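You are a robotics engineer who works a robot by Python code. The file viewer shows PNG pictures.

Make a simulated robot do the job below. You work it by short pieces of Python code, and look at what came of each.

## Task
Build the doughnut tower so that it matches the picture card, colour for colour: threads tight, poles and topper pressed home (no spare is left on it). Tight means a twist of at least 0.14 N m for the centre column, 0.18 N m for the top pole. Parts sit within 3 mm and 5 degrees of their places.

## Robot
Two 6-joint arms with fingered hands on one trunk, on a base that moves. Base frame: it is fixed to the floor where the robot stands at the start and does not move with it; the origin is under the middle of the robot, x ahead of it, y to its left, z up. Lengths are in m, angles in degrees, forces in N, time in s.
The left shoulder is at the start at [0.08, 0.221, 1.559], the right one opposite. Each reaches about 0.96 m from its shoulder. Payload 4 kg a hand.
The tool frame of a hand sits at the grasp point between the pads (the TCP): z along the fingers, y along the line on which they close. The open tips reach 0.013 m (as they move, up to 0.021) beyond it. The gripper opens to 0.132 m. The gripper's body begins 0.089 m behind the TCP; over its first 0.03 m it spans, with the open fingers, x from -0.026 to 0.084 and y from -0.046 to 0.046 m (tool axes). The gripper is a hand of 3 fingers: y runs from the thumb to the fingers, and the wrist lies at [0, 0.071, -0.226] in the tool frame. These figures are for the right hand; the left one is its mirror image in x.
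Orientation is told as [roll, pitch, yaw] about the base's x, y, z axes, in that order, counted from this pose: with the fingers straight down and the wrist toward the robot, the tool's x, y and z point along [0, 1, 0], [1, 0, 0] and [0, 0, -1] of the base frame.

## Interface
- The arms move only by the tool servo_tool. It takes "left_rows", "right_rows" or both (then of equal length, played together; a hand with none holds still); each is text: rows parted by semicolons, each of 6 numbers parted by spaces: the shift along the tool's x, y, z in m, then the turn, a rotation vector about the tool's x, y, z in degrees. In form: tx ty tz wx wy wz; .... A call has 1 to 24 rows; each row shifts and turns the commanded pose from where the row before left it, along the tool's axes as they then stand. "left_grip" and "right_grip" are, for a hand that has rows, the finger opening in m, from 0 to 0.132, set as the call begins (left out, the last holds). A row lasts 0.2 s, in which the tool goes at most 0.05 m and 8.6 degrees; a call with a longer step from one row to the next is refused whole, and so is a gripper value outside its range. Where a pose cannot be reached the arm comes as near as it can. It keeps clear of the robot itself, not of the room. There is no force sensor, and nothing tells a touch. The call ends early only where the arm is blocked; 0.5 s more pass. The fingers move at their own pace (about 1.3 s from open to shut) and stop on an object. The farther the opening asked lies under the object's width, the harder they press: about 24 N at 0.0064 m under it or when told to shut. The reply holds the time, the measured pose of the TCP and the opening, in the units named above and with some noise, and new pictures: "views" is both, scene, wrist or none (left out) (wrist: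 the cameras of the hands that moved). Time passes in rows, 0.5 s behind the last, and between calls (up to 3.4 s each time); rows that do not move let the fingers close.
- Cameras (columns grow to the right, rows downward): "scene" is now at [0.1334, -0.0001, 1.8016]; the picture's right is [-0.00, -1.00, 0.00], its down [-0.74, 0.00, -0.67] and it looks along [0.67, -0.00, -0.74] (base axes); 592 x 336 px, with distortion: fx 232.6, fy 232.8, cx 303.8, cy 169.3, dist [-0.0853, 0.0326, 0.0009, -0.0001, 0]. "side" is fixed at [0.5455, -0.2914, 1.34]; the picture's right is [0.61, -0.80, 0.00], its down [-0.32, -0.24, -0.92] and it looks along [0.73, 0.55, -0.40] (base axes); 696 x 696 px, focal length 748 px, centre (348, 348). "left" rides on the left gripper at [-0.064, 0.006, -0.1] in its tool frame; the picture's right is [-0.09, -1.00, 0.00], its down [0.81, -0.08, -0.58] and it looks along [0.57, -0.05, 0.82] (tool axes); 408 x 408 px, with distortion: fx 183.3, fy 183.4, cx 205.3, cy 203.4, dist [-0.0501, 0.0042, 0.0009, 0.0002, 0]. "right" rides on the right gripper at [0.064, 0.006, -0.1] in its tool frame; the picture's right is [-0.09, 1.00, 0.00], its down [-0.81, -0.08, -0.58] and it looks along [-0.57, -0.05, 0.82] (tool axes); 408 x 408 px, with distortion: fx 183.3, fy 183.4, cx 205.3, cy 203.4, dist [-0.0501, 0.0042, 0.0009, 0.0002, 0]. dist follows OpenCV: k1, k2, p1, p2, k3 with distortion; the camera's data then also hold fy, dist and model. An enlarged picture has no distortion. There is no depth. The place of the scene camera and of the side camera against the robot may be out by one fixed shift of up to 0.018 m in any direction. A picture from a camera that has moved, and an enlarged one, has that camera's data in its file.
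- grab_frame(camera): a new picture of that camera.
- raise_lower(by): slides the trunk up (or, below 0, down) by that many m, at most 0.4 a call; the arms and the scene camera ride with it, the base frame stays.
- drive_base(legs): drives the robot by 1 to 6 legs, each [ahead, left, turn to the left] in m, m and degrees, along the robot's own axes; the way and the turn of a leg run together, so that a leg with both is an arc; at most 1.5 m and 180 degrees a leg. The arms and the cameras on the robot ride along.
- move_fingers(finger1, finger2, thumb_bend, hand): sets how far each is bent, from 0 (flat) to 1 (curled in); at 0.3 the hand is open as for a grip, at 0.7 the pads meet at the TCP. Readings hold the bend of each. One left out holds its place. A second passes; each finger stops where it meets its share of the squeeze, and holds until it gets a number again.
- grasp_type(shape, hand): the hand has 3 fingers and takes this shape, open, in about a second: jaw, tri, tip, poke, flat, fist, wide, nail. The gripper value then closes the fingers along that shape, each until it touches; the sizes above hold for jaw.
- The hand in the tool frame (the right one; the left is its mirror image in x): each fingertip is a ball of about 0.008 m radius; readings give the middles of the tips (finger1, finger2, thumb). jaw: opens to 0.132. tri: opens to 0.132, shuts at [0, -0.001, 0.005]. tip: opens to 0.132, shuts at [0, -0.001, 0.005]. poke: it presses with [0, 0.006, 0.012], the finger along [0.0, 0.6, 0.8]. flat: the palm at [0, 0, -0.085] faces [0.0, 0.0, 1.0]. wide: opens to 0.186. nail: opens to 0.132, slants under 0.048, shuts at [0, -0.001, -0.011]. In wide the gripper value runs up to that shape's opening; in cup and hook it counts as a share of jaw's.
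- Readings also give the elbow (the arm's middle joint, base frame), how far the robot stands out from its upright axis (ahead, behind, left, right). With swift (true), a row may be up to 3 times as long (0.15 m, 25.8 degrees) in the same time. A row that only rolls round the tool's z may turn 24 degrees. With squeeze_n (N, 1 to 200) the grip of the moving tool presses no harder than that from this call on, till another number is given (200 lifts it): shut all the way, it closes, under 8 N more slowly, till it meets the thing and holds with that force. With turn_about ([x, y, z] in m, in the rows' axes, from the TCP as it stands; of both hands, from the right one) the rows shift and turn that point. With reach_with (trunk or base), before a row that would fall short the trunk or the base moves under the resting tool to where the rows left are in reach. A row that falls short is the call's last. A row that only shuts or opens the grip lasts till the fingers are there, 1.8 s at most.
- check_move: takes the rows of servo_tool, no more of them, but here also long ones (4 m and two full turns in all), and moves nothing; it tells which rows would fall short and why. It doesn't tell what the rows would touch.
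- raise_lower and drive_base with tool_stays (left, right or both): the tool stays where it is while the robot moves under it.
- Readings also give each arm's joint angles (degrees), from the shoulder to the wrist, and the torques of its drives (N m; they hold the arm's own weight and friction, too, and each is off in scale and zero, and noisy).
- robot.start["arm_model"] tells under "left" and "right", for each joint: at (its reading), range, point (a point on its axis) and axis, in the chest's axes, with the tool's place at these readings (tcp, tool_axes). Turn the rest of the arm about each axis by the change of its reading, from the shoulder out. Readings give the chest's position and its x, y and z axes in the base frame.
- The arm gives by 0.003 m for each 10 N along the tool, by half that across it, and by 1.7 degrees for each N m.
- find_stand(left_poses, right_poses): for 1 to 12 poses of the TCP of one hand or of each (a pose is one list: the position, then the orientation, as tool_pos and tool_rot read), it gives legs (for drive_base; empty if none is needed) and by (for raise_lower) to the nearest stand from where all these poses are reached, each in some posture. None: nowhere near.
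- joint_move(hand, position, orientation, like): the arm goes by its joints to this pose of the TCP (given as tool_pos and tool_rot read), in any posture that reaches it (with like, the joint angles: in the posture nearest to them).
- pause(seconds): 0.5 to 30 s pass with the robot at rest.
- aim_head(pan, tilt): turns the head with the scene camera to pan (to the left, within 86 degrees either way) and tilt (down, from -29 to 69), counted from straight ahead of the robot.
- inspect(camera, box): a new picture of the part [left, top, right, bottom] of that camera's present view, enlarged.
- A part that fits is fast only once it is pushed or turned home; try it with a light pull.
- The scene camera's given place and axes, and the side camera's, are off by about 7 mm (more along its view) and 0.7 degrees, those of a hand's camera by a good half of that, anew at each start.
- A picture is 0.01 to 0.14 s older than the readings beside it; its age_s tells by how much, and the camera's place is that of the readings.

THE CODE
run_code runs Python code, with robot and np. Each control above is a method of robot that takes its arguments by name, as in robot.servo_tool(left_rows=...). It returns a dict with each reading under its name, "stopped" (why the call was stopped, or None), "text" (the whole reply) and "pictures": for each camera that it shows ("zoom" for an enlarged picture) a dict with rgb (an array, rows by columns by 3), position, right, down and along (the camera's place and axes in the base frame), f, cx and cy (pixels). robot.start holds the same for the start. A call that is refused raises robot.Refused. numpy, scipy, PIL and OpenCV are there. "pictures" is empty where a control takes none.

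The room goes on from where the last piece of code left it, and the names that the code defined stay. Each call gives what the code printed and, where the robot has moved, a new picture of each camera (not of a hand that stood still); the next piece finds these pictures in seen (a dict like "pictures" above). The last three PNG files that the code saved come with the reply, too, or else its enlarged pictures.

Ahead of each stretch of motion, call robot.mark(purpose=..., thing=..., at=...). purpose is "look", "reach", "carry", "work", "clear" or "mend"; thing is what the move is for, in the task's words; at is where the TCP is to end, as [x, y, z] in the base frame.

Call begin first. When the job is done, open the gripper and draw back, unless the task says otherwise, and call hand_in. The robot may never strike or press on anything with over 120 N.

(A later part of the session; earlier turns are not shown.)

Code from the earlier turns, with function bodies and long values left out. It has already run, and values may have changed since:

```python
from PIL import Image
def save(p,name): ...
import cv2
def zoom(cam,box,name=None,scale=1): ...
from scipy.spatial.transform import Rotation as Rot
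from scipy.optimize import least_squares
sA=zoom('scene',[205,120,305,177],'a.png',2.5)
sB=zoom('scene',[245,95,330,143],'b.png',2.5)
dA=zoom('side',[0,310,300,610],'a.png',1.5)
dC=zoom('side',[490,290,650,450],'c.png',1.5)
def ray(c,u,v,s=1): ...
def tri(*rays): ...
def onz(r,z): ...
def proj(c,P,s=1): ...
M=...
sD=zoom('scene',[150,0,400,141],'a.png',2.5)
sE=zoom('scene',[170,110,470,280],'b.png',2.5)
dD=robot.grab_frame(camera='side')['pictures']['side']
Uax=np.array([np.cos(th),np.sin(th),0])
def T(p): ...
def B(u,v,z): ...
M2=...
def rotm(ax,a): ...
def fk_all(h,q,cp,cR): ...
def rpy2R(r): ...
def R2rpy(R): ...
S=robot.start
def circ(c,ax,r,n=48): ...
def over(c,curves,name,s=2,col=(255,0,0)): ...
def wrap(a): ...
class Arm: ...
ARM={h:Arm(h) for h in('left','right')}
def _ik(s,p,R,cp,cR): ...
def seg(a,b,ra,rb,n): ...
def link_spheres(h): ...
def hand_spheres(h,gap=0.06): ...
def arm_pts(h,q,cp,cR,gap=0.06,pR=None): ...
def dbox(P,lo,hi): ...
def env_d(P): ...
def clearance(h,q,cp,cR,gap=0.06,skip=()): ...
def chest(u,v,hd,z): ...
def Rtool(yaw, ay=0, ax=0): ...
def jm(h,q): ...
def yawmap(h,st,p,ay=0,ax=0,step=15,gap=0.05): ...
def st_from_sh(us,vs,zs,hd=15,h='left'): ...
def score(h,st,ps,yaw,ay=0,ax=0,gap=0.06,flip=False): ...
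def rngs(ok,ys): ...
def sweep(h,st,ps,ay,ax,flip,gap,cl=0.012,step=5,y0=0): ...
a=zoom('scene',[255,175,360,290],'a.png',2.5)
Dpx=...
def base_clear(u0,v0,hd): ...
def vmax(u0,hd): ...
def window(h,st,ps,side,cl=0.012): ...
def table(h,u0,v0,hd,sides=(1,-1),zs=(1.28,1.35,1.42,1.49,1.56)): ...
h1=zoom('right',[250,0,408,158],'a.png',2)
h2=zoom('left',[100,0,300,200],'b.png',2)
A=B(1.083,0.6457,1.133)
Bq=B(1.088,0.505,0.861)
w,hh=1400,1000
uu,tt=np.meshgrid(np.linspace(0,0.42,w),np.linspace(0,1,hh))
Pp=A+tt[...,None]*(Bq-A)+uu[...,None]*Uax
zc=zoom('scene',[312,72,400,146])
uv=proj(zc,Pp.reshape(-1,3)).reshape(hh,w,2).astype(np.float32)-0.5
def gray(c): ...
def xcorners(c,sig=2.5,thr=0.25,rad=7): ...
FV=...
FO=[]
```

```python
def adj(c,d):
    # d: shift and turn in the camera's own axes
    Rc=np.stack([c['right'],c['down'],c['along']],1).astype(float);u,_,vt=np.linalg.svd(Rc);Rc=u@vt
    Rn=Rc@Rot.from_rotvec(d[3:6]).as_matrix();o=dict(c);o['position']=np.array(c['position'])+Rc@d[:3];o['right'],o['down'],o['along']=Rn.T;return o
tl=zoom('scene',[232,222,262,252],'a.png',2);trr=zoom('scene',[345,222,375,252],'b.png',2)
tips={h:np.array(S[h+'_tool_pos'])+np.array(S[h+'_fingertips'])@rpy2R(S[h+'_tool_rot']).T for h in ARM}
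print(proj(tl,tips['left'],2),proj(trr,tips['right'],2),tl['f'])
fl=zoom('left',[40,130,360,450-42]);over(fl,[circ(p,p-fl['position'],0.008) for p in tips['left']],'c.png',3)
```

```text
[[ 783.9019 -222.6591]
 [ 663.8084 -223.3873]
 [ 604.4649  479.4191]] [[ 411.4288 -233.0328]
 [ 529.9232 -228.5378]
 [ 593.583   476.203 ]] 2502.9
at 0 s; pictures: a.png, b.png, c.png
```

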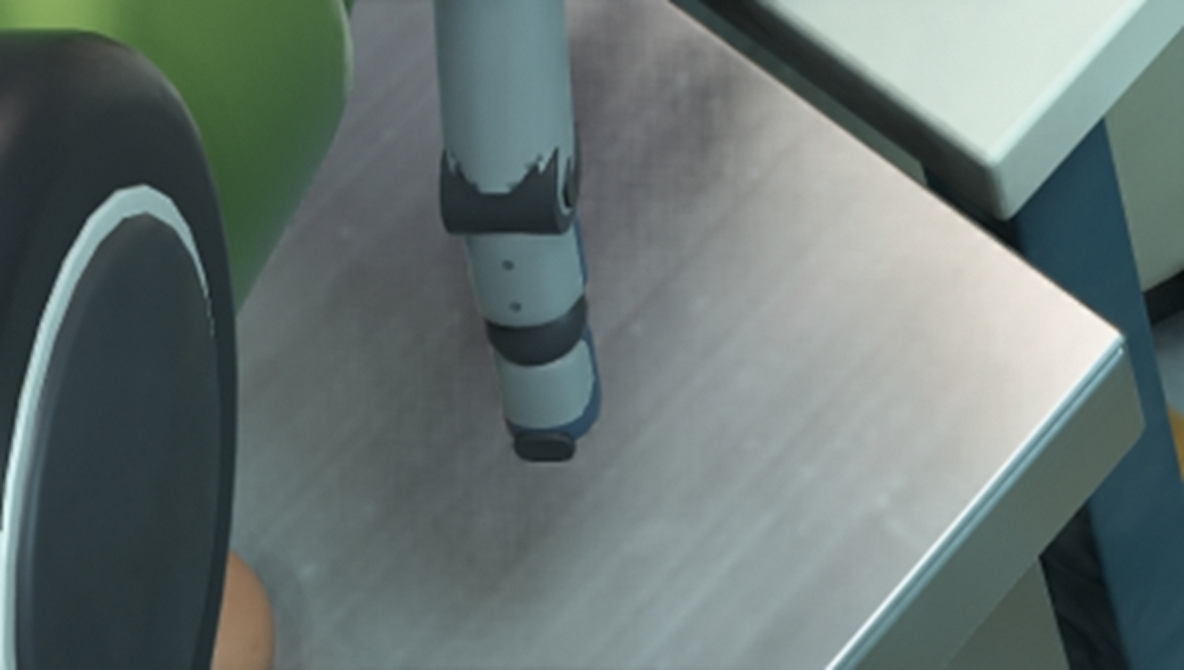

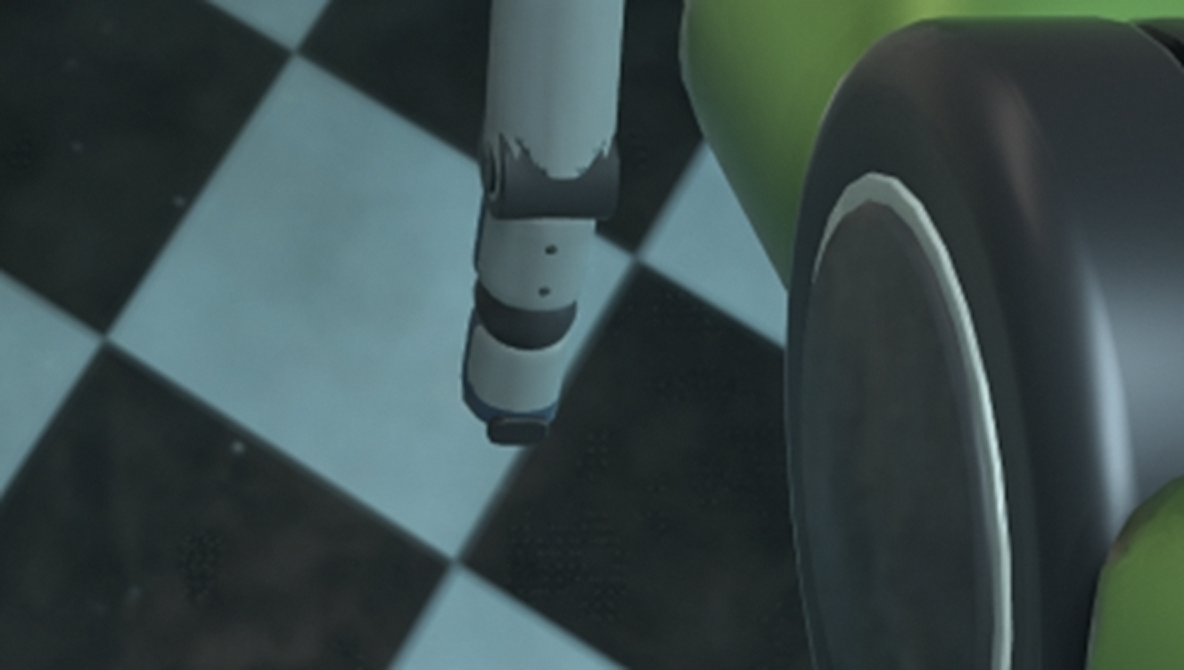

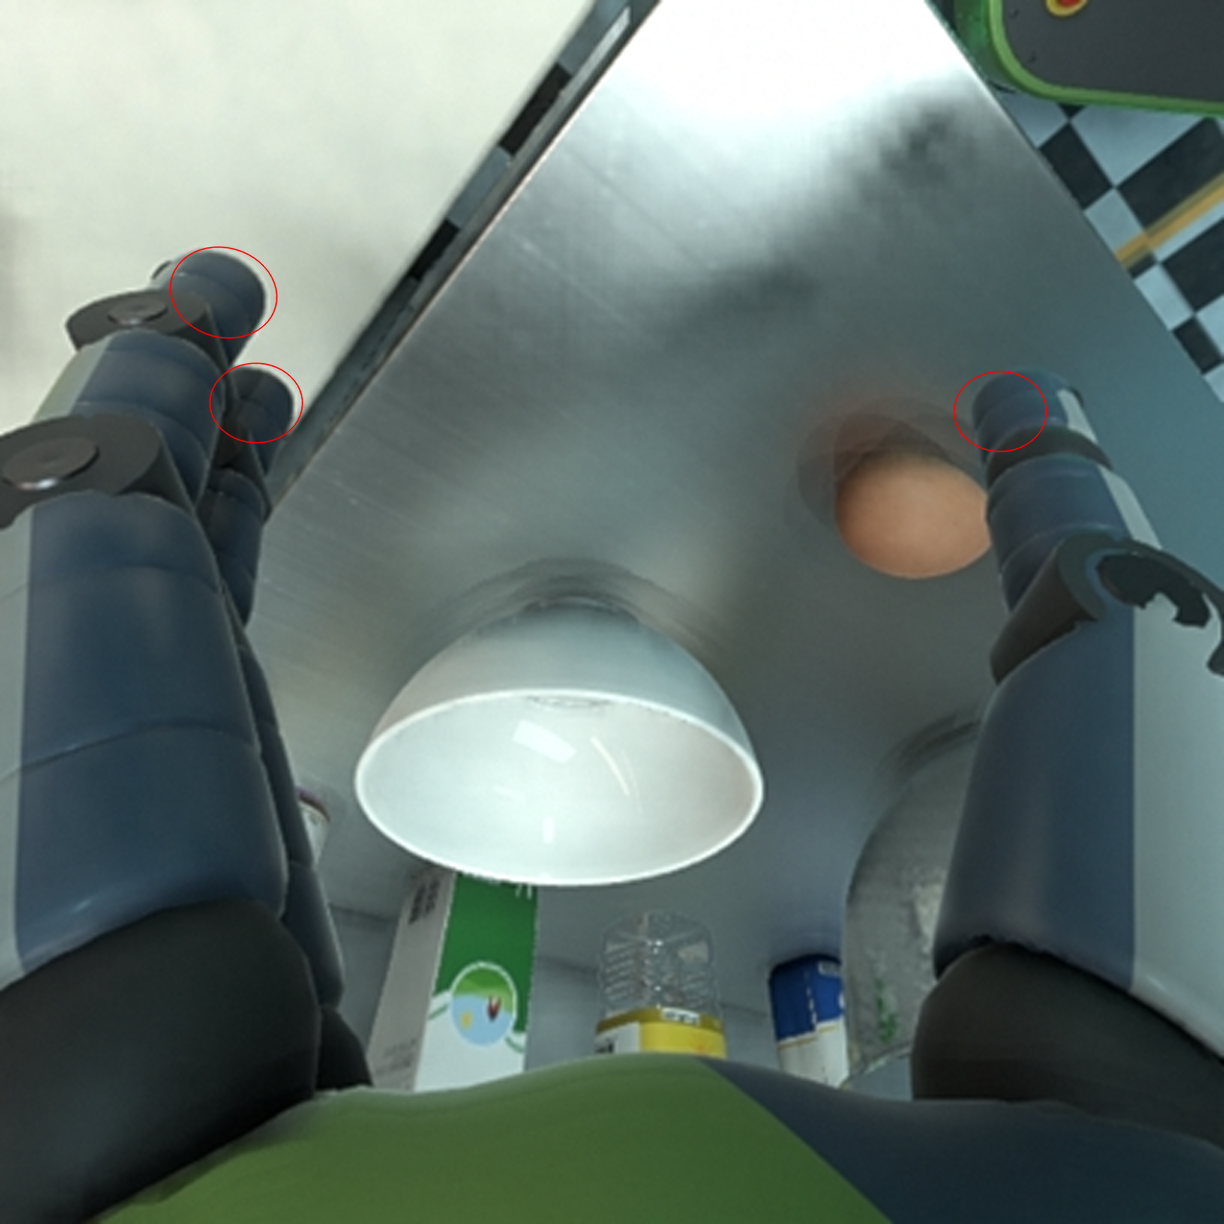

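```python
CN=['scene','side','left','right']
def camname(c):
    p=np.array(c['position'])
    return 'scene' if p[2]>1.5 else 'side' if p[2]>1.3 else 'left' if p[1]>0 else 'right'
PT={**M,**M2,'tabFL':((h2,398,358,2),(tl,996,163,2)),'steel':((h2,605,197,2),(tl,1121,337,2))}
names=list(PT);X0=np.array([tri(*[ray(*o) for o in PT[k]])[0] for k in names])
FL=[]
for n,c,pts,g in FO:
    gi=np.round(g);ok=np.abs(g-gi).max(1)<0.13
    FL.append((n,c,pts[ok],gi[ok]))
ix={k:i for i,k in enumerate(names)}
def res(x):
    d={n:x[6*i:6*i+6] for i,n in enumerate(CN)};gp=x[24:28];X=x[28:].reshape(-1,3);r=[]
    for n,c,pts,gi in FL:
        G=np.hstack([gi*gp[3],np.zeros((len(gi),1))])@rotm([0,0,1],gp[2]).T+[gp[0],gp[1],0]
        r.append(((proj(adj(c,d[n]),G)-pts)/0.7).ravel())
    for k in names:
        for c,u,v,s in PT[k]: r.append((proj(adj(c,d[camname(c)]),X[ix[k]],s)[0]-[u,v])/2.0)
    r.append((proj(adj(tl,d['scene']),tips['left'][2],2)[0]-[556,398])/8);r.append((proj(adj(trr,d['scene']),tips['right'][2],2)[0]-[508,385])/8)
    for grp in(['trayFL','trayFR','trayBL'],['shelf1','shelf2','shelf3','shelf4'],['pole1','pole2','pole3','pole4'],['sockL','sockB','sockF'],['rackFL','rackFR']):
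        z=X[[ix[k] for k in grp],2];r.append((z-z.mean())/0.0005)
    for p,q in(('pole1','pole1b'),('pole4','pole4b'),('toppole','toppoleb'),('colstud','coltop')): r.append((X[ix[p]]-X[ix[q]])[:2]/0.001)
    r.append([(X[ix['tabFL'],2]-X[ix['trayFL'],2]+0.01)/0.002,(gp[3]-0.15)/0.002])
    for n in CN:
        big=n in('scene','side');r+=[d[n][:3]/(0.012 if big else 0.0025),d[n][3:]/np.radians(0.5 if big else 0.3)]
    return np.concatenate(r)
g0=B(0.8395,0.4411,0)
sol=least_squares(res,np.concatenate([np.zeros(24),[g0[0],g0[1],np.radians(-36),0.15],X0.ravel()]),loss='soft_l1',x_scale=0.01)
x=sol.x;print('rms',np.sqrt(np.mean(sol.fun**2)))
DC={n:x[6*i:6*i+6] for i,n in enumerate(CN)}
for n in CN: print(n,DC[n][:3]*1000,np.degrees(DC[n][3:]))
print(T([x[24],x[25],0]),np.degrees(x[26]),x[27])
P1={k:x[28:].reshape(-1,3)[ix[k]] for k in names}
for k in names: print(k,T(P1[k]))
print('leg',T(onz(ray(adj(h1,DC['right']),186,360,2),0)),T(onz(ray(adj(a,DC['scene']),793,432,2.5),0)),'leg2',T(onz(ray(adj(a,DC['scene']),537,775,2.5),0)),T(onz(ray(adj(a,DC['scene']),555,750,2.5),0)))
```

```text
rms 0.30822953677694614
scene [ 6.2974  4.895  -8.2461] [-0.4604  0.3699 -0.0026]
side [  0.3734   9.0768 -11.616 ] [-0.2735  0.0998 -0.0826]
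left [1.269  0.1337 0.6769] [0.1514 0.1038 0.2357]
right [ 0.4366 -0.2298 -4.5414] [0.1478 0.0269 0.0641]
[0.8394 0.4485 0.    ] -36.15223067221407 0.150131924891826
pole1 [0.5611 0.9091 0.9504]
pole2 [0.606  0.9083 0.9504]
pole3 [0.651  0.9076 0.9504]
pole4 [0.6958 0.9064 0.9504]
pole1b [0.5607 0.9094 0.8966]
pole4b [0.6955 0.9065 0.8965]
topper [0.6776 0.7437 0.9169]
toppole [0.7368 0.6509 0.9761]
toppoleb [0.7369 0.6509 0.8871]
hub [0.8881 0.8939 0.9049]
colstud [1.0039 0.9224 1.0064]
coltop [1.0039 0.9223 0.9784]
sockL [1.1954 0.8832 0.8931]
sockB [1.2949 0.8816 0.8932]
sockF [1.1943 0.7834 0.8932]
stud [1.2446 0.8326 0.8913]
trayFL [0.5216 0.6149 0.874 ]
trayFR [1.0186 0.6078 0.874 ]
trayBL [0.5273 0.9523 0.874 ]
rail1 [0.8941 0.8025 0.8862]
rail2 [0.9527 0.801  0.8875]
rackFL [0.5366 0.891  0.8973]
rackFR [0.7201 0.887  0.8971]
shelf1 [0.6481 0.7455 1.2832]
shelf2 [0.8194 0.736  1.2831]
shelf3 [0.9915 0.7287 1.283 ]
shelf4 [1.1498 0.7227 1.2832]
shelf2t [0.8192 0.7354 1.3021]
cardTL [1.0738 0.6234 1.1291]
cardBL [1.0727 0.4785 0.865 ]
cardfoot [1.0731 0.6612 0.8696]
tabFL [0.4201 0.4693 0.864 ]
steel [0.4047 0.4242 0.8639]
leg [0.8918 0.4608 0.    ] [0.8948 0.4604 0.    ] leg2 [0.433  0.4823 0.    ] [0.4622 0.4814 0.    ]
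at 0 s; pictures: none, as the robot has not moved
```

```python
th=np.radians(-36.15)
Uax=np.array([np.cos(th),np.sin(th),0]);Vax=np.array([-np.sin(th),np.cos(th),0]);RT=np.stack([Uax,Vax,[0,0,1]],1)
for k in names: print(k,T(P1[k]))
sc=lambda c:adj(c,DC['scene']);sd=lambda c:adj(c,DC['side'])
def onv(r,v):
    o,d=r;return o+d*(v-o@Vax)/(d@Vax)
def onu(r,u):
    o,d=r;return o+d*(u-o@Uax)/(d@Uax)
for k,(c,u,v,z) in {'tabBL':(sE,104,308,.864),'tabBR':(sD,905,555,.864),'post':(sD,1262,685,.864),'cardTR':(sD,1177,443,1.129),'cardBR':(sD,1252,690,0.865),'counter':(sE,877,115,0.90),'counter2':(sE,1480,365,0.90),'shelfL':(sD,303,765,1.283),'shelfR':(sD,1115,280,1.283),'side panel':(sD,238,750,1.283),'strut':(sB,1243,571,0.867)}.items(): print(k,T(onz(ray(sc(c),u,v,2.5),z)))
print('wall',T(onz(ray(sd(dD),600,722,2),0.864)),T(onz(ray(sd(dD),10,800,2),0.864)),T(onz(ray(sd(dD),1200,652,2),0.864)))
for v in(0.77,0.80,0.85): print('upper shelf',T(onv(ray(sc(sD),128,254,2.5),v)),T(onv(ray(sc(sD),315,222,2.5),v)),'strip',T(onv(ray(sd(dD),640,161,2),v)))
print('leg1',T(onz(ray(adj(h1,DC['right']),186,360,2),0)),'leg2',T(onz(ray(sc(a),537,775,2.5),0)),T(onz(ray(sc(a),555,750,2.5),0)),'cab',T(onz(ray(adj(h1,DC['right']),378,588,2),0)))
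D1={k:T(onz(ray(sd(c),u,v,1.5),0.8845)) for k,(c,u,v) in Dpx.items()}
for k,v in D1.items(): print(k,v)
```

```text
pole1 [0.5218 0.9323 0.9504]
pole2 [0.5666 0.9334 0.9504]
pole3 [0.6116 0.9346 0.9504]
pole4 [0.6565 0.9354 0.9504]
pole1b [0.5213 0.9325 0.8966]
pole4b [0.6562 0.9354 0.8965]
topper [0.6452 0.772  0.9169]
toppole [0.7083 0.6818 0.9761]
toppoleb [0.7084 0.6818 0.8871]
hub [0.849  0.931  0.9049]
colstud [0.9636 0.9644 1.0064]
coltop [0.9635 0.9644 0.9784]
sockL [1.1566 0.9335 0.8931]
sockB [1.2561 0.9361 0.8932]
sockF [1.1597 0.8338 0.8932]
stud [1.2079 0.8851 0.8913]
trayFL [0.4948 0.6366 0.874 ]
trayFR [0.9917 0.6508 0.874 ]
trayBL [0.4861 0.974  0.874 ]
rail1 [0.859  0.8399 0.8862]
rail2 [0.9176 0.841  0.8875]
rackFL [0.498  0.9131 0.8973]
rackFR [0.6816 0.917  0.8971]
shelf1 [0.6156 0.7725 1.2832]
shelf2 [0.7872 0.7703 1.2831]
shelf3 [0.9594 0.7705 1.283 ]
shelf4 [1.1179 0.7712 1.2832]
shelf2t [0.7871 0.7698 1.3021]
cardTL [1.0461 0.6688 1.1291]
cardBL [1.0513 0.5239 0.865 ]
cardfoot [1.0439 0.7064 0.8696]
tabFL [0.3996 0.4868 0.864 ]
steel [0.3862 0.4411 0.8639]
tabBL [0.3993 1.0507 0.864 ]
tabBR [1.4578 1.0518 0.864 ]
post [1.4685 0.5073 0.864 ]
cardTR [1.4608 0.6698 1.129 ]
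cardBR [1.4499 0.5122 0.865 ]
counter [1.1817 0.489  0.9   ]
counter2 [ 1.1896 -0.2207  0.9   ]
shelfL [0.4136 0.7719 1.283 ]
shelfR [1.4539 0.7688 1.283 ]
side panel [0.3984 0.819  1.283 ]
strut [1.1312 0.7026 0.867 ]
wall [0.8304 1.0626 0.864 ] [0.4231 1.0536 0.864 ] [1.3407 1.0561 0.864 ]
upper shelf [0.4339 0.77   1.5785] [0.5366 0.77   1.5669] strip [0.7904 0.77   1.2816]
upper shelf [0.448  0.8    1.5689] [0.5551 0.8    1.5567] strip [0.7982 0.8    1.2792]
upper shelf [0.4715 0.85   1.5528] [0.5859 0.85   1.5398] strip [0.8112 0.85   1.2753]
leg1 [0.8713 0.4985 0.    ] leg2 [0.412  0.5004 0.    ] [0.4412 0.5008 0.    ] cab [1.2132 0.4651 0.    ]
pinkA [0.5674 0.8717 0.8845]
whiteA [0.6411 0.852  0.8845]
chocA [0.7252 0.8976 0.8845]
greenB [0.5855 0.7755 0.8845]
pinkB [0.7014 0.7665 0.8845]
greenC [0.5344 0.6878 0.8845]
greenD [0.6223 0.6857 0.8845]
whiteB [0.7853 0.7903 0.8845]
pinkC [0.8687 0.7916 0.8845]
chocB [0.9496 0.8079 0.8845]
pinkD [0.7795 0.7067 0.8845]
whiteC [0.8644 0.6923 0.8845]
chocC [0.9434 0.7125 0.8845]
at 0 s; pictures: none, as the robot has not moved
```

```python
def env_d(P):
    o={}
    o['shelf']=dbox(P,[0.40,0.769,1.275],[1.46,1.1,1.303])
    o['shelf2']=np.minimum(dbox(P,[0.38,0.76,1.55],[1.46,1.1,1.75]),dbox(P,[0.39,0.80,1.275],[0.42,1.1,1.75]))
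    o['wall']=1.052-P[:,1]
    o['cab']=dbox(P,[1.455,0.49,0.8],[2,1.1,2.2])
    o['table']=dbox(P,[0.0,0.487,0.83],[1.6,1.1,0.874])
    o['counter']=dbox(P,[1.17,-2,0],[2,0.49,0.91])
    c=np.array([0.145,0.264]);L=np.linalg.norm(c);c/=L;r=P[:,1:]-[0.524,0.865]
    o['card']=dbox(np.stack([P[:,0],r@c,r@[c[1],-c[0]]],1),[1.045,0,-0.005],[1.46,L,0.001])
    return o
def base_clear(u0,v0,hd):
    obs=[(a,b) for a in(0.871,0.901,0.412,0.442) for b in(0.499,0.529)]+[(u,0.45) for u in np.arange(-0.5,0.381,0.02)]
    obs+=[(u,0.50) for u in np.arange(0.90,1.3,0.02)]+[(1.17,v) for v in np.arange(-0.3,0.5,0.02)]+[(0.58,0.7)]
    P=(np.array(obs)-[u0,v0])@rotm([0,0,1],np.radians(hd))[:2,:2]
    d=np.stack([np.maximum(P[:,0]-0.125,-0.17-P[:,0]),np.abs(P[:,1])-0.14],1)
    return (np.linalg.norm(np.maximum(d,0),axis=1)-0.12).min()
C0=T(P1['stud'])[:2]
socks={'BL':T(P1['sockL'])[:2],'BR':T(P1['sockB'])[:2],'FL':T(P1['sockF'])[:2]};socks['FR']=2*C0-socks['BL']
TG={k:[[*s,0.903],[*s,0.975]] for k,s in socks.items()}
for k in('pole1','pole4'): p=T(P1[k]);TG[k]=[[p[0],p[1],0.935],[p[0],p[1],0.97]]
for k in('greenB','greenD','whiteA','pinkB','whiteB','pinkC','chocA','chocB'): p=D1[k];TG[k]=[[p[0],p[1],0.895],[p[0],p[1],0.95]]
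for h,u0,v0,hd in[('left',0.68,0.23,20),('left',0.70,0.21,20),('left',0.72,0.205,20),('left',0.70,0.215,25),('left',0.70,0.21,15)]:
    print(base_clear(u0,v0,hd));table(h,u0,v0,hd,zs=(1.33,1.37,1.41,1.45))
```

```text
0.03397860820998411
left 0.68 0.23 20        BL     BR     FL     FR  pole1  pole4 greenB greenD whiteA  pinkB whiteB  pinkC  chocA  chocB
                  1.33    8/8    3/3    6/1    5/0    5/5    5/5    4/4    0/0    4/4    1/1    4/4    4/4    5/5    5/5
                  1.37    7/7    1/1    7/1    4/0    6/6    5/5    5/5    0/0    5/5    5/5    5/5    5/5    5/5    5/5
                  1.41    6/6    0/0    8/1    3/0    6/6    6/6    6/6    2/2    6/6    5/5    6/6    6/6    6/6    6/6
                  1.45    4/5    0/0    9/1    2/0    7/7    7/7    6/6    6/6    7/7    6/6    6/6    6/6    7/7    7/7
0.03310187031698922
left 0.7 0.21 20        BL     BR     FL     FR  pole1  pole4 greenB greenD whiteA  pinkB whiteB  pinkC  chocA  chocB
                  1.33    8/8    3/0    6/0    3/0    5/5    5/5    4/4    0/0    4/4    4/4    4/4    4/4    5/5    5/5
                  1.37    7/7    1/1    7/0    1/0    6/6    6/6    5/5    1/1    5/5    5/5    5/5    5/5    6/6    5/5
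                  1.41    6/6    0/0    8/0    2/0    7/7    6/6    6/6    5/5    6/6    6/6    6/6    6/6    6/6    6/6
                  1.45    5/5    0/0    9/0    2/0    7/7    7/7    6/6    5/6    7/7    6/6    6/6    7/7    7/7    7/7
0.0247592420110323
left 0.72 0.205 20        BL     BR     FL     FR  pole1  pole4 greenB greenD whiteA  pinkB whiteB  pinkC  chocA  chocB
                  1.33    8/4    4/0    6/0    1/0    5/5    5/5    4/4    0/0    4/4    4/4    4/4    4/4    5/5    5/5
                  1.37    8/5    3/1    7/0    1/0    6/6    6/6    5/5    0/2    5/5    5/5    5/5    5/5    6/6    5/5
                  1.41    7/7    1/1    7/0    1/0    7/7    6/6    6/6    3/5    6/6    6/6    6/6    6/6    6/6    6/6
                  1.45    5/6    0/0    8/0    2/0    7/7    7/7    6/6    3/6    7/7    6/6    6/6    6/6    7/7    7/7
0.036642308038358024
left 0.7 0.215 25        BL     BR     FL     FR  pole1  pole4 greenB greenD whiteA  pinkB whiteB  pinkC  chocA  chocB
                  1.33    7/7    1/1    7/0    3/0    5/5    5/5    4/4    0/0    4/4    3/3    4/4    4/4    5/5    5/5
                  1.37    6/6    0/0    7/0    2/0    6/6    6/6    5/5    0/0    5/5    5/5    5/5    5/5    6/6    6/6
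                  1.41    5/5    0/0    8/1    2/0    6/6    6/6    6/6    4/4    6/6    6/6    6/6    6/6    6/6    6/6
                  1.45    4/4    0/0    9/1    2/1    7/7    7/7    6/6    6/6    7/7    6/6    6/6    7/7    7/7    7/7
0.029075594695048973
left 0.7 0.21 15        BL     BR     FL     FR  pole1  pole4 greenB greenD whiteA  pinkB whiteB  pinkC  chocA  chocB
                  1.33    8/5    4/0    6/0    0/0    4/5    5/5    2/4    0/0    4/4    4/4    4/4    4/4    5/5    5/5
                  1.37    8/5    3/1    7/0    1/0    4/6    6/6    2/5    0/2    5/5    5/5    5/5    5/5    6/6    5/5
                  1.41    7/7    1/1    7/0    1/0    4/7    6/6    2/6    1/5    6/6    6/6    6/6    6/6    6/6    6/6
                  1.45    5/6    0/0    8/0    2/0    4/7    7/7    2/6    1/6    7/7    6/6    6/6    6/6    7/7    7/7
at 0 s; pictures: none, as the robot has not moved
```

```python
r=robot.grab_frame(camera='left');print(r.keys(),r['text'])
ps=[robot.grab_frame(camera='left')['pictures']['left'] for i in range(6)]
print(np.array([np.r_[p['position'],p['along'],p['right']] for p in ps]))
LAST=dict(S)
def meas(h='left',r=None):
    r=r or LAST;return RT.T@np.array(r[h+'_tool_pos']),RT.T@rpy2R(r[h+'_tool_rot'])
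def chestT(r=None):
    r=r or LAST;R=np.array(r['chest axes']).T;u,_,vt=np.linalg.svd(R);return RT.T@np.array(r['chest position']),RT.T@u@vt
CMD={h:meas(h) for h in ARM}
def to_rows(p,R,poses):
    rows=[]
    for q,Q in poses:
        t=np.round(R.T@(q-p),5);w=np.round(Rot.from_matrix(R.T@Q).as_rotvec(degrees=True),3)
        rows.append(np.r_[t,w]);p=p+R@t;R=R@Rot.from_rotvec(w,degrees=True).as_matrix()
    return rows,p,R
def fmt(rows): return '; '.join(' '.join('%.5f'%x for x in r) for r in rows)
def ease(n): 
    t=np.arange(1,n+1)/n;return t-np.sin(2*np.pi*t)/(2*np.pi)*0.8
# test of the row convention
p,R=CMD['left'];tgt=[(p+[-0.03,-0.03,0.05],R@rotm([0,0,1],0.6)),(p+[-0.1,-0.1,0.0],R@rotm([0.3,0.2,1],1.2))]
rows,pe,Re=to_rows(p,R,tgt);r=robot.check_move(left_rows=fmt(rows));print(r['text']);print((RT@(pe+np.array(S['left_fingertips'])@Re.T).T).T)
ST=(0.68,0.238,18)
for z in(1.558,):
    cp_,cR_=chest(*ST,z)
    for P_,yaw,ay,ax in[((0.80,0.68,1.03),200,0,0),((0.80,0.68,1.03),200,-20,0),((0.78,0.70,1.03),210,-15,5),((0.76,0.70,1.03),210,-15,10)]:
        for q in ARM['left'].ik(np.array(P_),Rtool(yaw,ay,ax),cp_,cR_):
            if q[5]<0: print(P_,yaw,ay,ax,q.round(),clearance('left',q,cp_,cR_,0.13))
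s0=sc(robot.start['pictures']['scene'])
for nm,uv,z in(('steel bowl rim',(150,246),0.97),('steel bowl rim',(113,295),0.97),('bowl',(200,208),0.93),('brown shelf',(172,105),1.3),('brown shelf',(0,195),1.3)): print(nm,T(onz(ray(s0,*uv),z)))
```

```text
dict_keys(['stopped', 'text', 'taken', 'pictures']) taken
[[ 0.6056  0.1549  1.041  -0.0553  0.5723 -0.8182 -0.9957 -0.0928  0.0024]
 [ 0.6056  0.1549  1.041  -0.0553  0.5723 -0.8182 -0.9957 -0.0928  0.0024]
 [ 0.6056  0.1549  1.041  -0.0553  0.5723 -0.8182 -0.9957 -0.0928  0.0024]
 [ 0.6056  0.1549  1.041  -0.0553  0.5723 -0.8182 -0.9957 -0.0928  0.0024]
 [ 0.6056  0.1549  1.041  -0.0553  0.5723 -0.8182 -0.9957 -0.0928  0.0024]
 [ 0.6056  0.1549  1.041  -0.0553  0.5723 -0.8182 -0.9957 -0.0928  0.0024]]
left hand would fall short: row 1, 2 (row 1: joint 5 at its end (1 is at the shoulder); short by 0.065 m and 34.0 degrees; no clear posture reaches the last pose from here; it does with the base 0.0 m ahead and -0.1 to the left; it does with the tool turned by [-6.0, -13.0, -4.0] degrees about the base axes; with reach_with the robot looks for a place from which the rows are in reach)
left fingertips at the last pose, as now bent (base frame): [[0.475, 0.133, 0.911], [0.497, 0.143, 0.911], [0.429, 0.264, 0.968]]
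[[0.4769 0.1344 0.9086]
 [0.499  0.1442 0.9083]
 [0.4306 0.2633 0.9653]]
(0.8, 0.68, 1.03) 200 0 0 [ 58. -30.   0. 133.  33. -80. 125.] (np.float64(0.07208455243306239), 'wrist-shelf')
(0.8, 0.68, 1.03) 200 -20 0 [ 39. -40.   0. 136.  13. -53. 132.] (np.float64(0.117131477790584), 'cam-shelf')
(0.78, 0.7, 1.03) 210 -15 5 [ 54. -39.   0. 135.  25. -55. 125.] (np.float64(0.11128917155615106), 'cam-shelf')
(0.76, 0.7, 1.03) 210 -15 10 [ 70. -41.   0. 134.  41. -59. 105.] (np.float64(0.11447377648836984), 'cam-shelf')
steel bowl rim [0.0482 0.7479 0.97  ]
steel bowl rim [-0.1225  0.6894  0.97  ]
bowl [0.2823 0.7622 0.93  ]
brown shelf [0.4412 0.9623 1.3   ]
brown shelf [-0.0949  0.95    1.3   ]
at 0 s; pictures: scene, side
```

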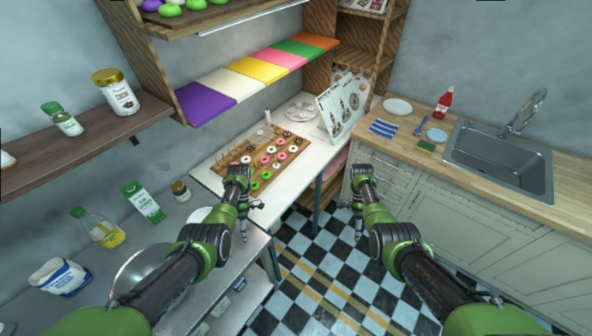

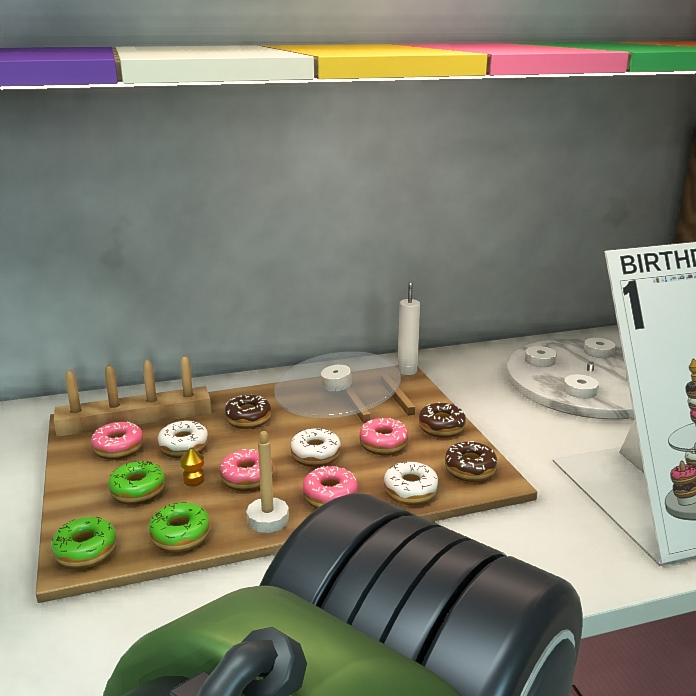

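```python
SZ={}
SZ['tp']=sd(zoom('side',[170,422,286,538],'a.png',1.5))
SZ['col']=sd(zoom('side',[340,270,456,386],'b.png',1.5))
SZ['disc']=sd(zoom('side',[272,320,404,452],'c.png',1.5))
SZ['rack']=sd(zoom('side',[100,340,216,456]))
SZ['base']=sd(zoom('side',[502,315,630,443]))
SZ['don']=sd(zoom('side',[370,400,500,530]))
def cylfit(c,s,base,pts,z):
    # radius of a vertical body at its silhouette points
    o=[]
    for u,v in pts:
        O,d=ray(c,u,v,s);n=np.cross(d,[0,0,1]);n/=np.linalg.norm(n);r=(np.array([*base[:2],0])-O)@n
        t=((base[:2]-O[:2])@d[:2])/(d[:2]@d[:2]);o.append((round(r*1000,1),round((O[2]+t*d[2]-z)*1000,1)))
    return o
```

```text
at 0 s; pictures: a.png, b.png, c.png
```

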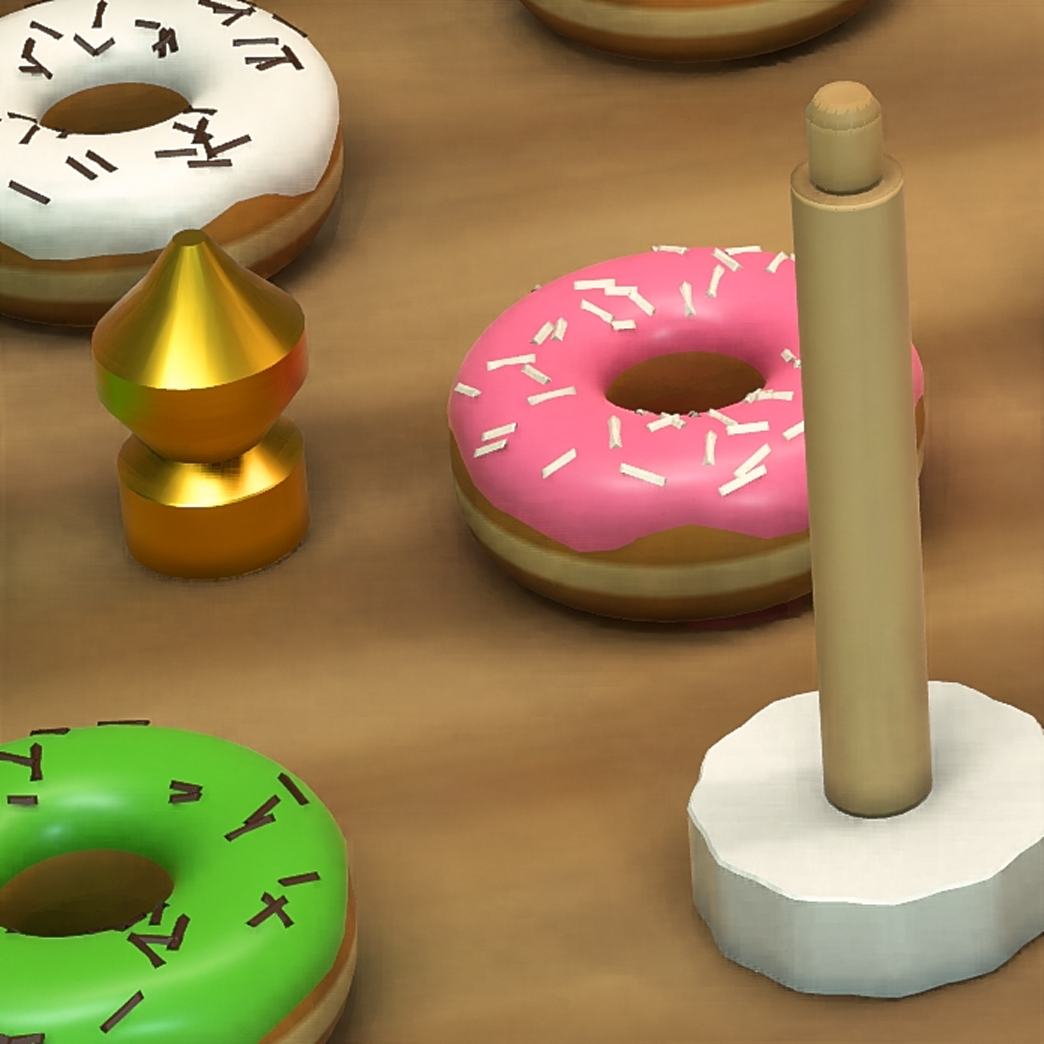

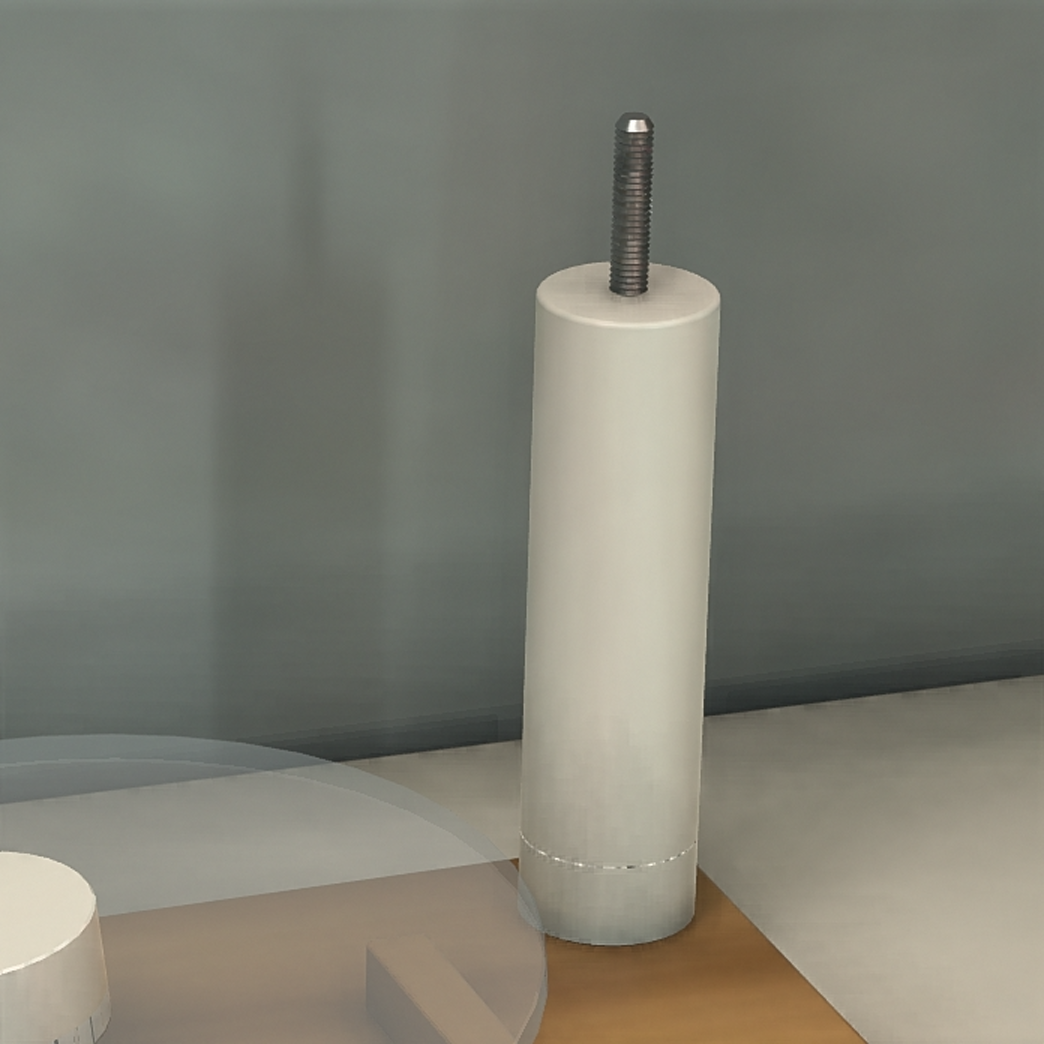

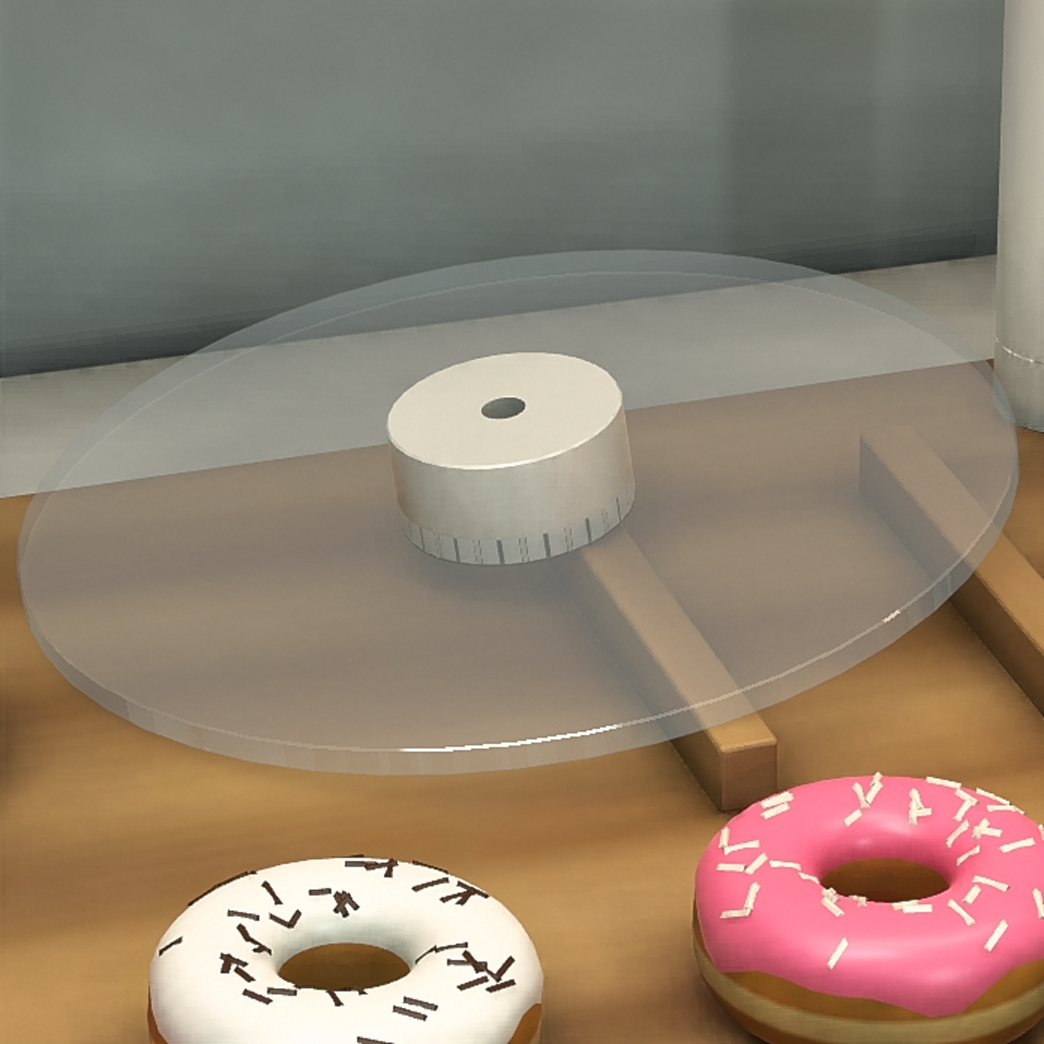

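```python
zt=0.874
c=SZ['tp']
print('toppole',cylfit(c,1.5,P1['toppole'],[(843,96),(806,114),(882,112),(791,180),(903,178),(824,788),(932,785),(688,806),(693,895),(878,787)],zt))
print('topper',cylfit(c,1.5,P1['topper'],[(189,237),(93,340),(305,325),(97,380),(308,362),(118,468),(305,452),(126,535),(310,520)],zt))
print('column',cylfit(SZ['col'],1.5,P1['coltop'],[(634,116),(613,133),(654,133),(629,289),(536,293),(720,297),(520,835),(698,845),(519,905),(696,912)],zt))
pk=B(*D1['pinkB']);print('donut',cylfit(c,1.5,pk,[(449,440),(926,425),(606,392),(768,380)],zt))
def fitcircle(obs,c0,n0,r0,fix_n=False):
    # obs: (cam,s,[pixels]); 3D circle through the rays
    def f(x):
        n=np.array([x[4],x[5],1.]) if not fix_n else np.array(n0,float);n/=np.linalg.norm(n);r=[]
        for c,s,pts in obs:
            for u,v in pts:
                o,d=ray(c,u,v,s);p=o+d*((x[:3]-o)@n)/(d@n);r.append(np.linalg.norm(p-x[:3])-x[3])
        return np.array(r)
    s=least_squares(f,np.r_[c0,r0,n0[0],n0[1]],x_scale=[1e-3]*4+[1e-2]*2);return s.x,np.abs(s.fun).max()
x,e=fitcircle([(SZ['disc'],1.5,[(19,570),(60,662),(200,727),(400,750),(600,728),(750,686),(900,611),(1016,450),(930,328),(800,272),(620,250),(400,277),(200,362),(60,475)]),(sc(sA),2.5,[(632,235),(700,118),(860,70),(980,103),(1028,185),(960,312),(800,366),(680,330)])],P1['hub']-[0,0,0.014],[-0.1,0.07,1],0.08)
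print('disc',T(x[:3]),x[3],T([x[4],x[5],1]),e)
x,e=fitcircle([(SZ['disc'],1.5,[(388,425),(410,456),(480,468),(570,450),(622,395),(600,363),(540,352),(440,372)]),(sc(sB),2.5,[(215,658),(272,610),(327,642),(270,690),(232,680),(312,674)])],P1['hub'],[-0.1,0.07,1],0.02)
print('hub',T(x[:3]),x[3],T([x[4],x[5],1]),e)
print('pole',cylfit(sd(dA),1.5,P1['pole4'],[(643,160),(628,185),(662,183),(637,290),(671,288)],zt))
print('sock',cylfit(sd(dC),1.5,P1['sockF'],[(598,597),(566,596),(630,598),(485,590),(711,608),(479,652),(705,668)],zt),'stud',cylfit(sd(dC),1.5,P1['stud'],[(660,474),(635,482),(683,484),(654,521)],zt))
def torus_curves(C,R=0.0195,r=0.0105,n=(0,0,1),k=9):
    n=np.array(n,float);return [circ(C+n*r*np.sin(t),n,R+r*np.cos(t)) for t in np.linspace(0,2*np.pi,k,endpoint=False)]
over(SZ['don'],torus_curves(B(*D1['whiteC']),0.019,0.01,k=12),'a.png',1.5)
over(SZ['rack'],[],'b.png',1.5)
```

```text
toppole [(np.float64(0.1), np.float64(102.0)), (np.float64(4.0), np.float64(100.1)), (np.float64(-3.9), np.float64(99.8)), (np.float64(5.9), np.float64(92.2)), (np.float64(-5.8), np.float64(91.6)), (np.float64(5.9), np.float64(14.7)), (np.float64(-5.9), np.float64(14.0)), (np.float64(20.8), np.float64(14.1)), (np.float64(20.9), np.float64(2.2)), (np.float64(0.0), np.float64(14.2))]
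topper [(np.float64(0.4), np.float64(42.5)), (np.float64(12.5), np.float64(30.2)), (np.float64(-12.0), np.float64(28.6)), (np.float64(12.6), np.float64(24.6)), (np.float64(-12.0), np.float64(23.5)), (np.float64(11.2), np.float64(12.1)), (np.float64(-10.7), np.float64(11.0)), (np.float64(11.1), np.float64(2.6)), (np.float64(-10.6), np.float64(1.3))]
column [(np.float64(0.2), np.float64(132.5)), (np.float64(3.3), np.float64(129.7)), (np.float64(-2.8), np.float64(129.9)), (np.float64(-0.0), np.float64(104.9)), (np.float64(14.0), np.float64(103.9)), (np.float64(-13.7), np.float64(104.2)), (np.float64(13.8), np.float64(13.2)), (np.float64(-14.1), np.float64(12.7)), (np.float64(13.6), np.float64(1.0)), (np.float64(-14.2), np.float64(1.0))]
donut [(np.float64(28.7), np.float64(10.9)), (np.float64(-28.5), np.float64(7.2)), (np.float64(9.7), np.float64(15.1)), (np.float64(-9.7), np.float64(14.9))]
disc [0.8504 0.9303 0.8908] 0.08432526876013058 [-0.1455 -0.0005  1.    ] 0.0034571928224257087
hub [0.8487 0.9294 0.9056] 0.019807726869965774 [-0.1416 -0.0084  1.    ] 0.000724991720719402
pole [(np.float64(-0.1), np.float64(76.7)), (np.float64(5.9), np.float64(67.6)), (np.float64(-5.9), np.float64(67.1)), (np.float64(6.4), np.float64(25.6)), (np.float64(-5.6), np.float64(25.0))]
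sock [(np.float64(0.0), np.float64(19.2)), (np.float64(6.2), np.float64(18.4)), (np.float64(-6.1), np.float64(20.0)), (np.float64(22.0), np.float64(17.3)), (np.float64(-21.8), np.float64(20.6)), (np.float64(21.6), np.float64(3.2)), (np.float64(-22.4), np.float64(7.1))] stud [(np.float64(-0.0), np.float64(17.3)), (np.float64(4.8), np.float64(14.6)), (np.float64(-5.0), np.float64(15.7)), (np.float64(-0.2), np.float64(6.1))]
at 0 s; pictures: a.png, b.png
```

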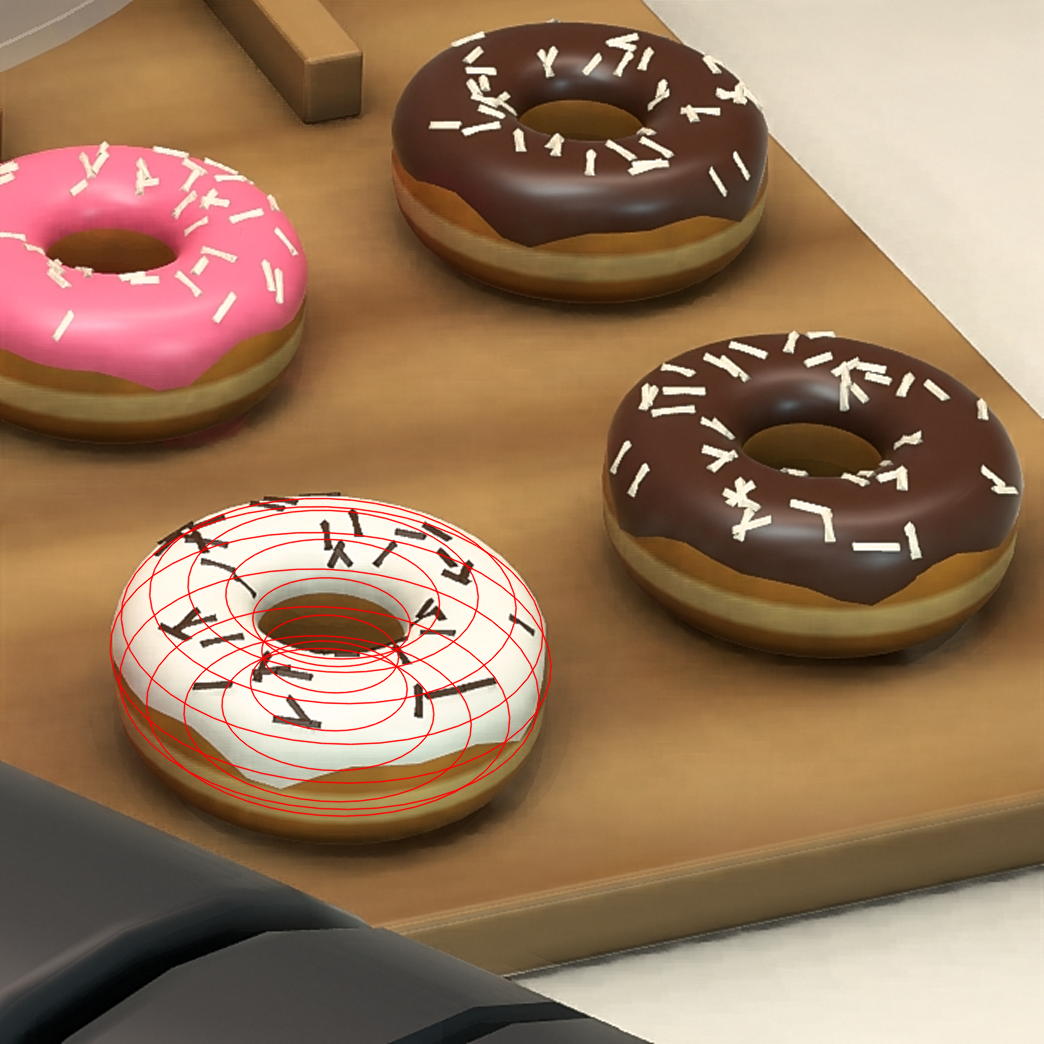

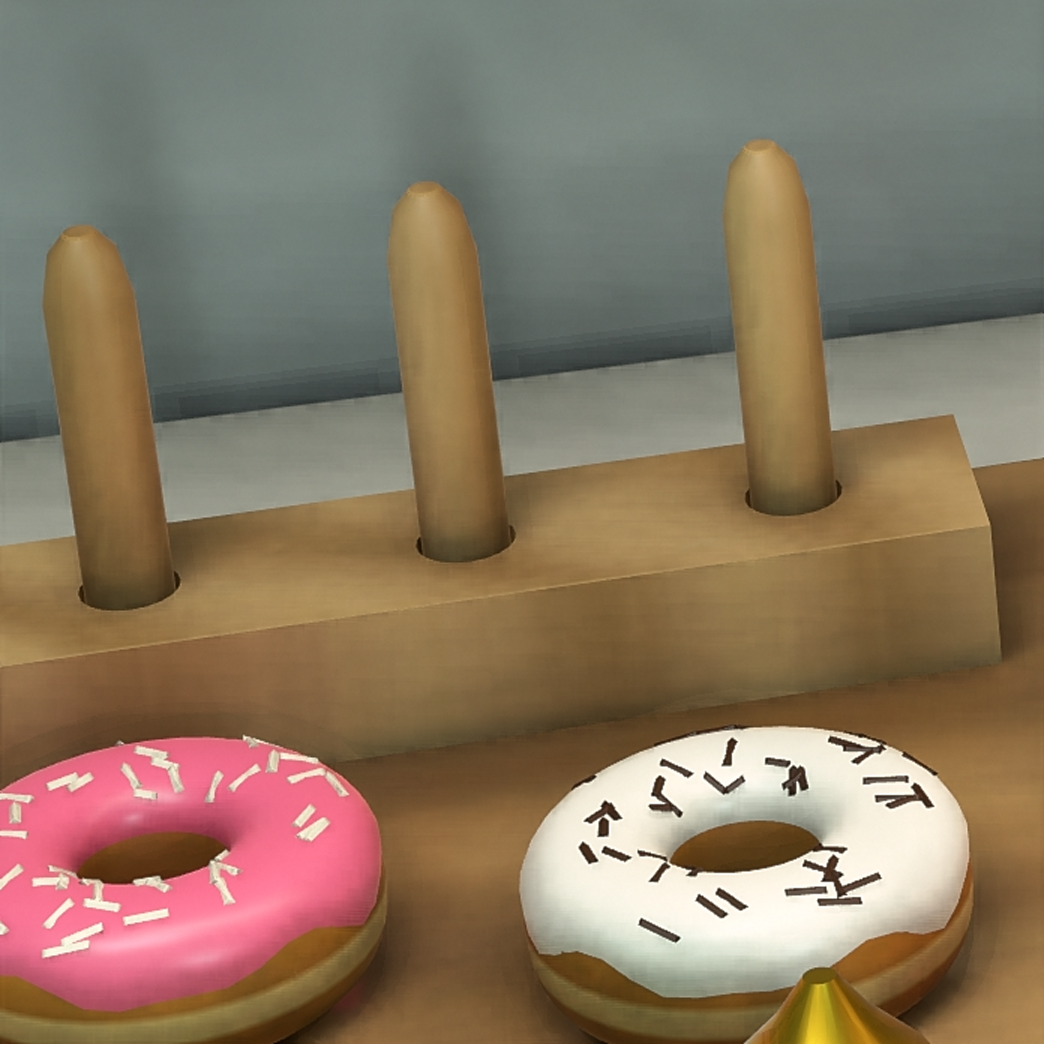

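```python
CMD={'left':(RT.T@np.array([0.5982,0.2208,0.9437]),RT.T@rpy2R([0,0,0])),'right':(RT.T@np.array([0.5982,-0.2208,0.9437]),RT.T@rpy2R([0,0,0]))}
def jpath(h,q0,q1,n,cp_,cR_,lift=0):
    out=[]
    for t in ease(n):
        _,p,R=fk_all(h,q0*(1-t)+q1*t,cp_,cR_);u,_,vt=np.linalg.svd(R);out.append((p+[0,0,lift*np.sin(np.pi*t)],u@vt))
    return out
cpn,cRn=chestT();qL=np.array(S['left_joint angles']);qR=np.array(S['right_joint angles'])
def test(P_,yaw,zs,ay=0,ax=0,st=ST):
    cp_,cR_=chest(*st,zs);q=[q for q in ARM['left'].ik(np.array(P_),Rtool(yaw,ay,ax),cp_,cR_) if q[5]<0]
    if not q: return 'no ik'
    q=q[0];rows,_,_=to_rows(*CMD['left'],jpath('left',qL,q,12,cpn,cRn));r=robot.check_move(left_rows=fmt(rows))
    return q.round().tolist(),r['text'].split('\n')[0][:200]
print(test((0.80,0.68,1.03),200,1.558))
for k,yaw,zs in(('greenD',230,1.45),('greenB',230,1.45),('pinkB',210,1.45),('pinkB',220,1.35),('whiteB',210,1.45),('pinkC',200,1.35),('chocB',190,1.35),('chocA',220,1.35),('whiteA',230,1.45)):
    print(k,zs,test((*D1[k][:2],0.895),yaw,zs),test((*D1[k][:2],0.95),yaw,zs)[1])
print(test((0.6565,0.935,0.97),230,1.35));print(test((0.522,0.932,0.97),230,1.35))
```

```text
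([58.0, -30.0, 0.0, 133.0, 33.0, -80.0, 125.0], "left hand would fall short: row 11, 12 (row 11: the arm would meet the robot's body; short by 0.019 m and 7.0 degrees; no clear posture reaches the last pose from here; it does with the base 0.1 m ahe")
greenD 1.45 ([107.0, -29.0, 0.0, 128.0, 38.0, -87.0, 107.0], 'every row is in reach') every row is in reach
greenB 1.45 ([103.0, -14.0, 0.0, 117.0, 37.0, -89.0, 113.0], 'every row is in reach') every row is in reach
pinkB 1.45 ([83.0, -18.0, 0.0, 121.0, 37.0, -88.0, 113.0], 'every row is in reach') every row is in reach
pinkB 1.35 ([81.0, -15.0, 0.0, 136.0, 34.0, -96.0, 132.0], 'every row is in reach') every row is in reach
whiteB 1.45 ([65.0, -15.0, 0.0, 118.0, 31.0, -78.0, 128.0], 'every row is in reach') every row is in reach
pinkC 1.35 ([51.0, -5.0, 0.0, 127.0, 29.0, -92.0, 140.0], 'every row is in reach') every row is in reach
chocB 1.35 ([41.0, 3.0, 0.0, 117.0, 29.0, -92.0, 139.0], 'every row is in reach') every row is in reach
chocA 1.35 ([75.0, 4.0, 0.0, 116.0, 31.0, -93.0, 137.0], 'every row is in reach') every row is in reach
whiteA 1.45 ([88.0, -6.0, 0.0, 110.0, 33.0, -81.0, 126.0], 'every row is in reach') every row is in reach
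([83.0, 15.0, 0.0, 116.0, 31.0, -102.0, 144.0], 'every row is in reach')
([100.0, 20.0, 0.0, 108.0, 38.0, -107.0, 131.0], 'every row is in reach')
at 0 s; pictures: scene, side
```

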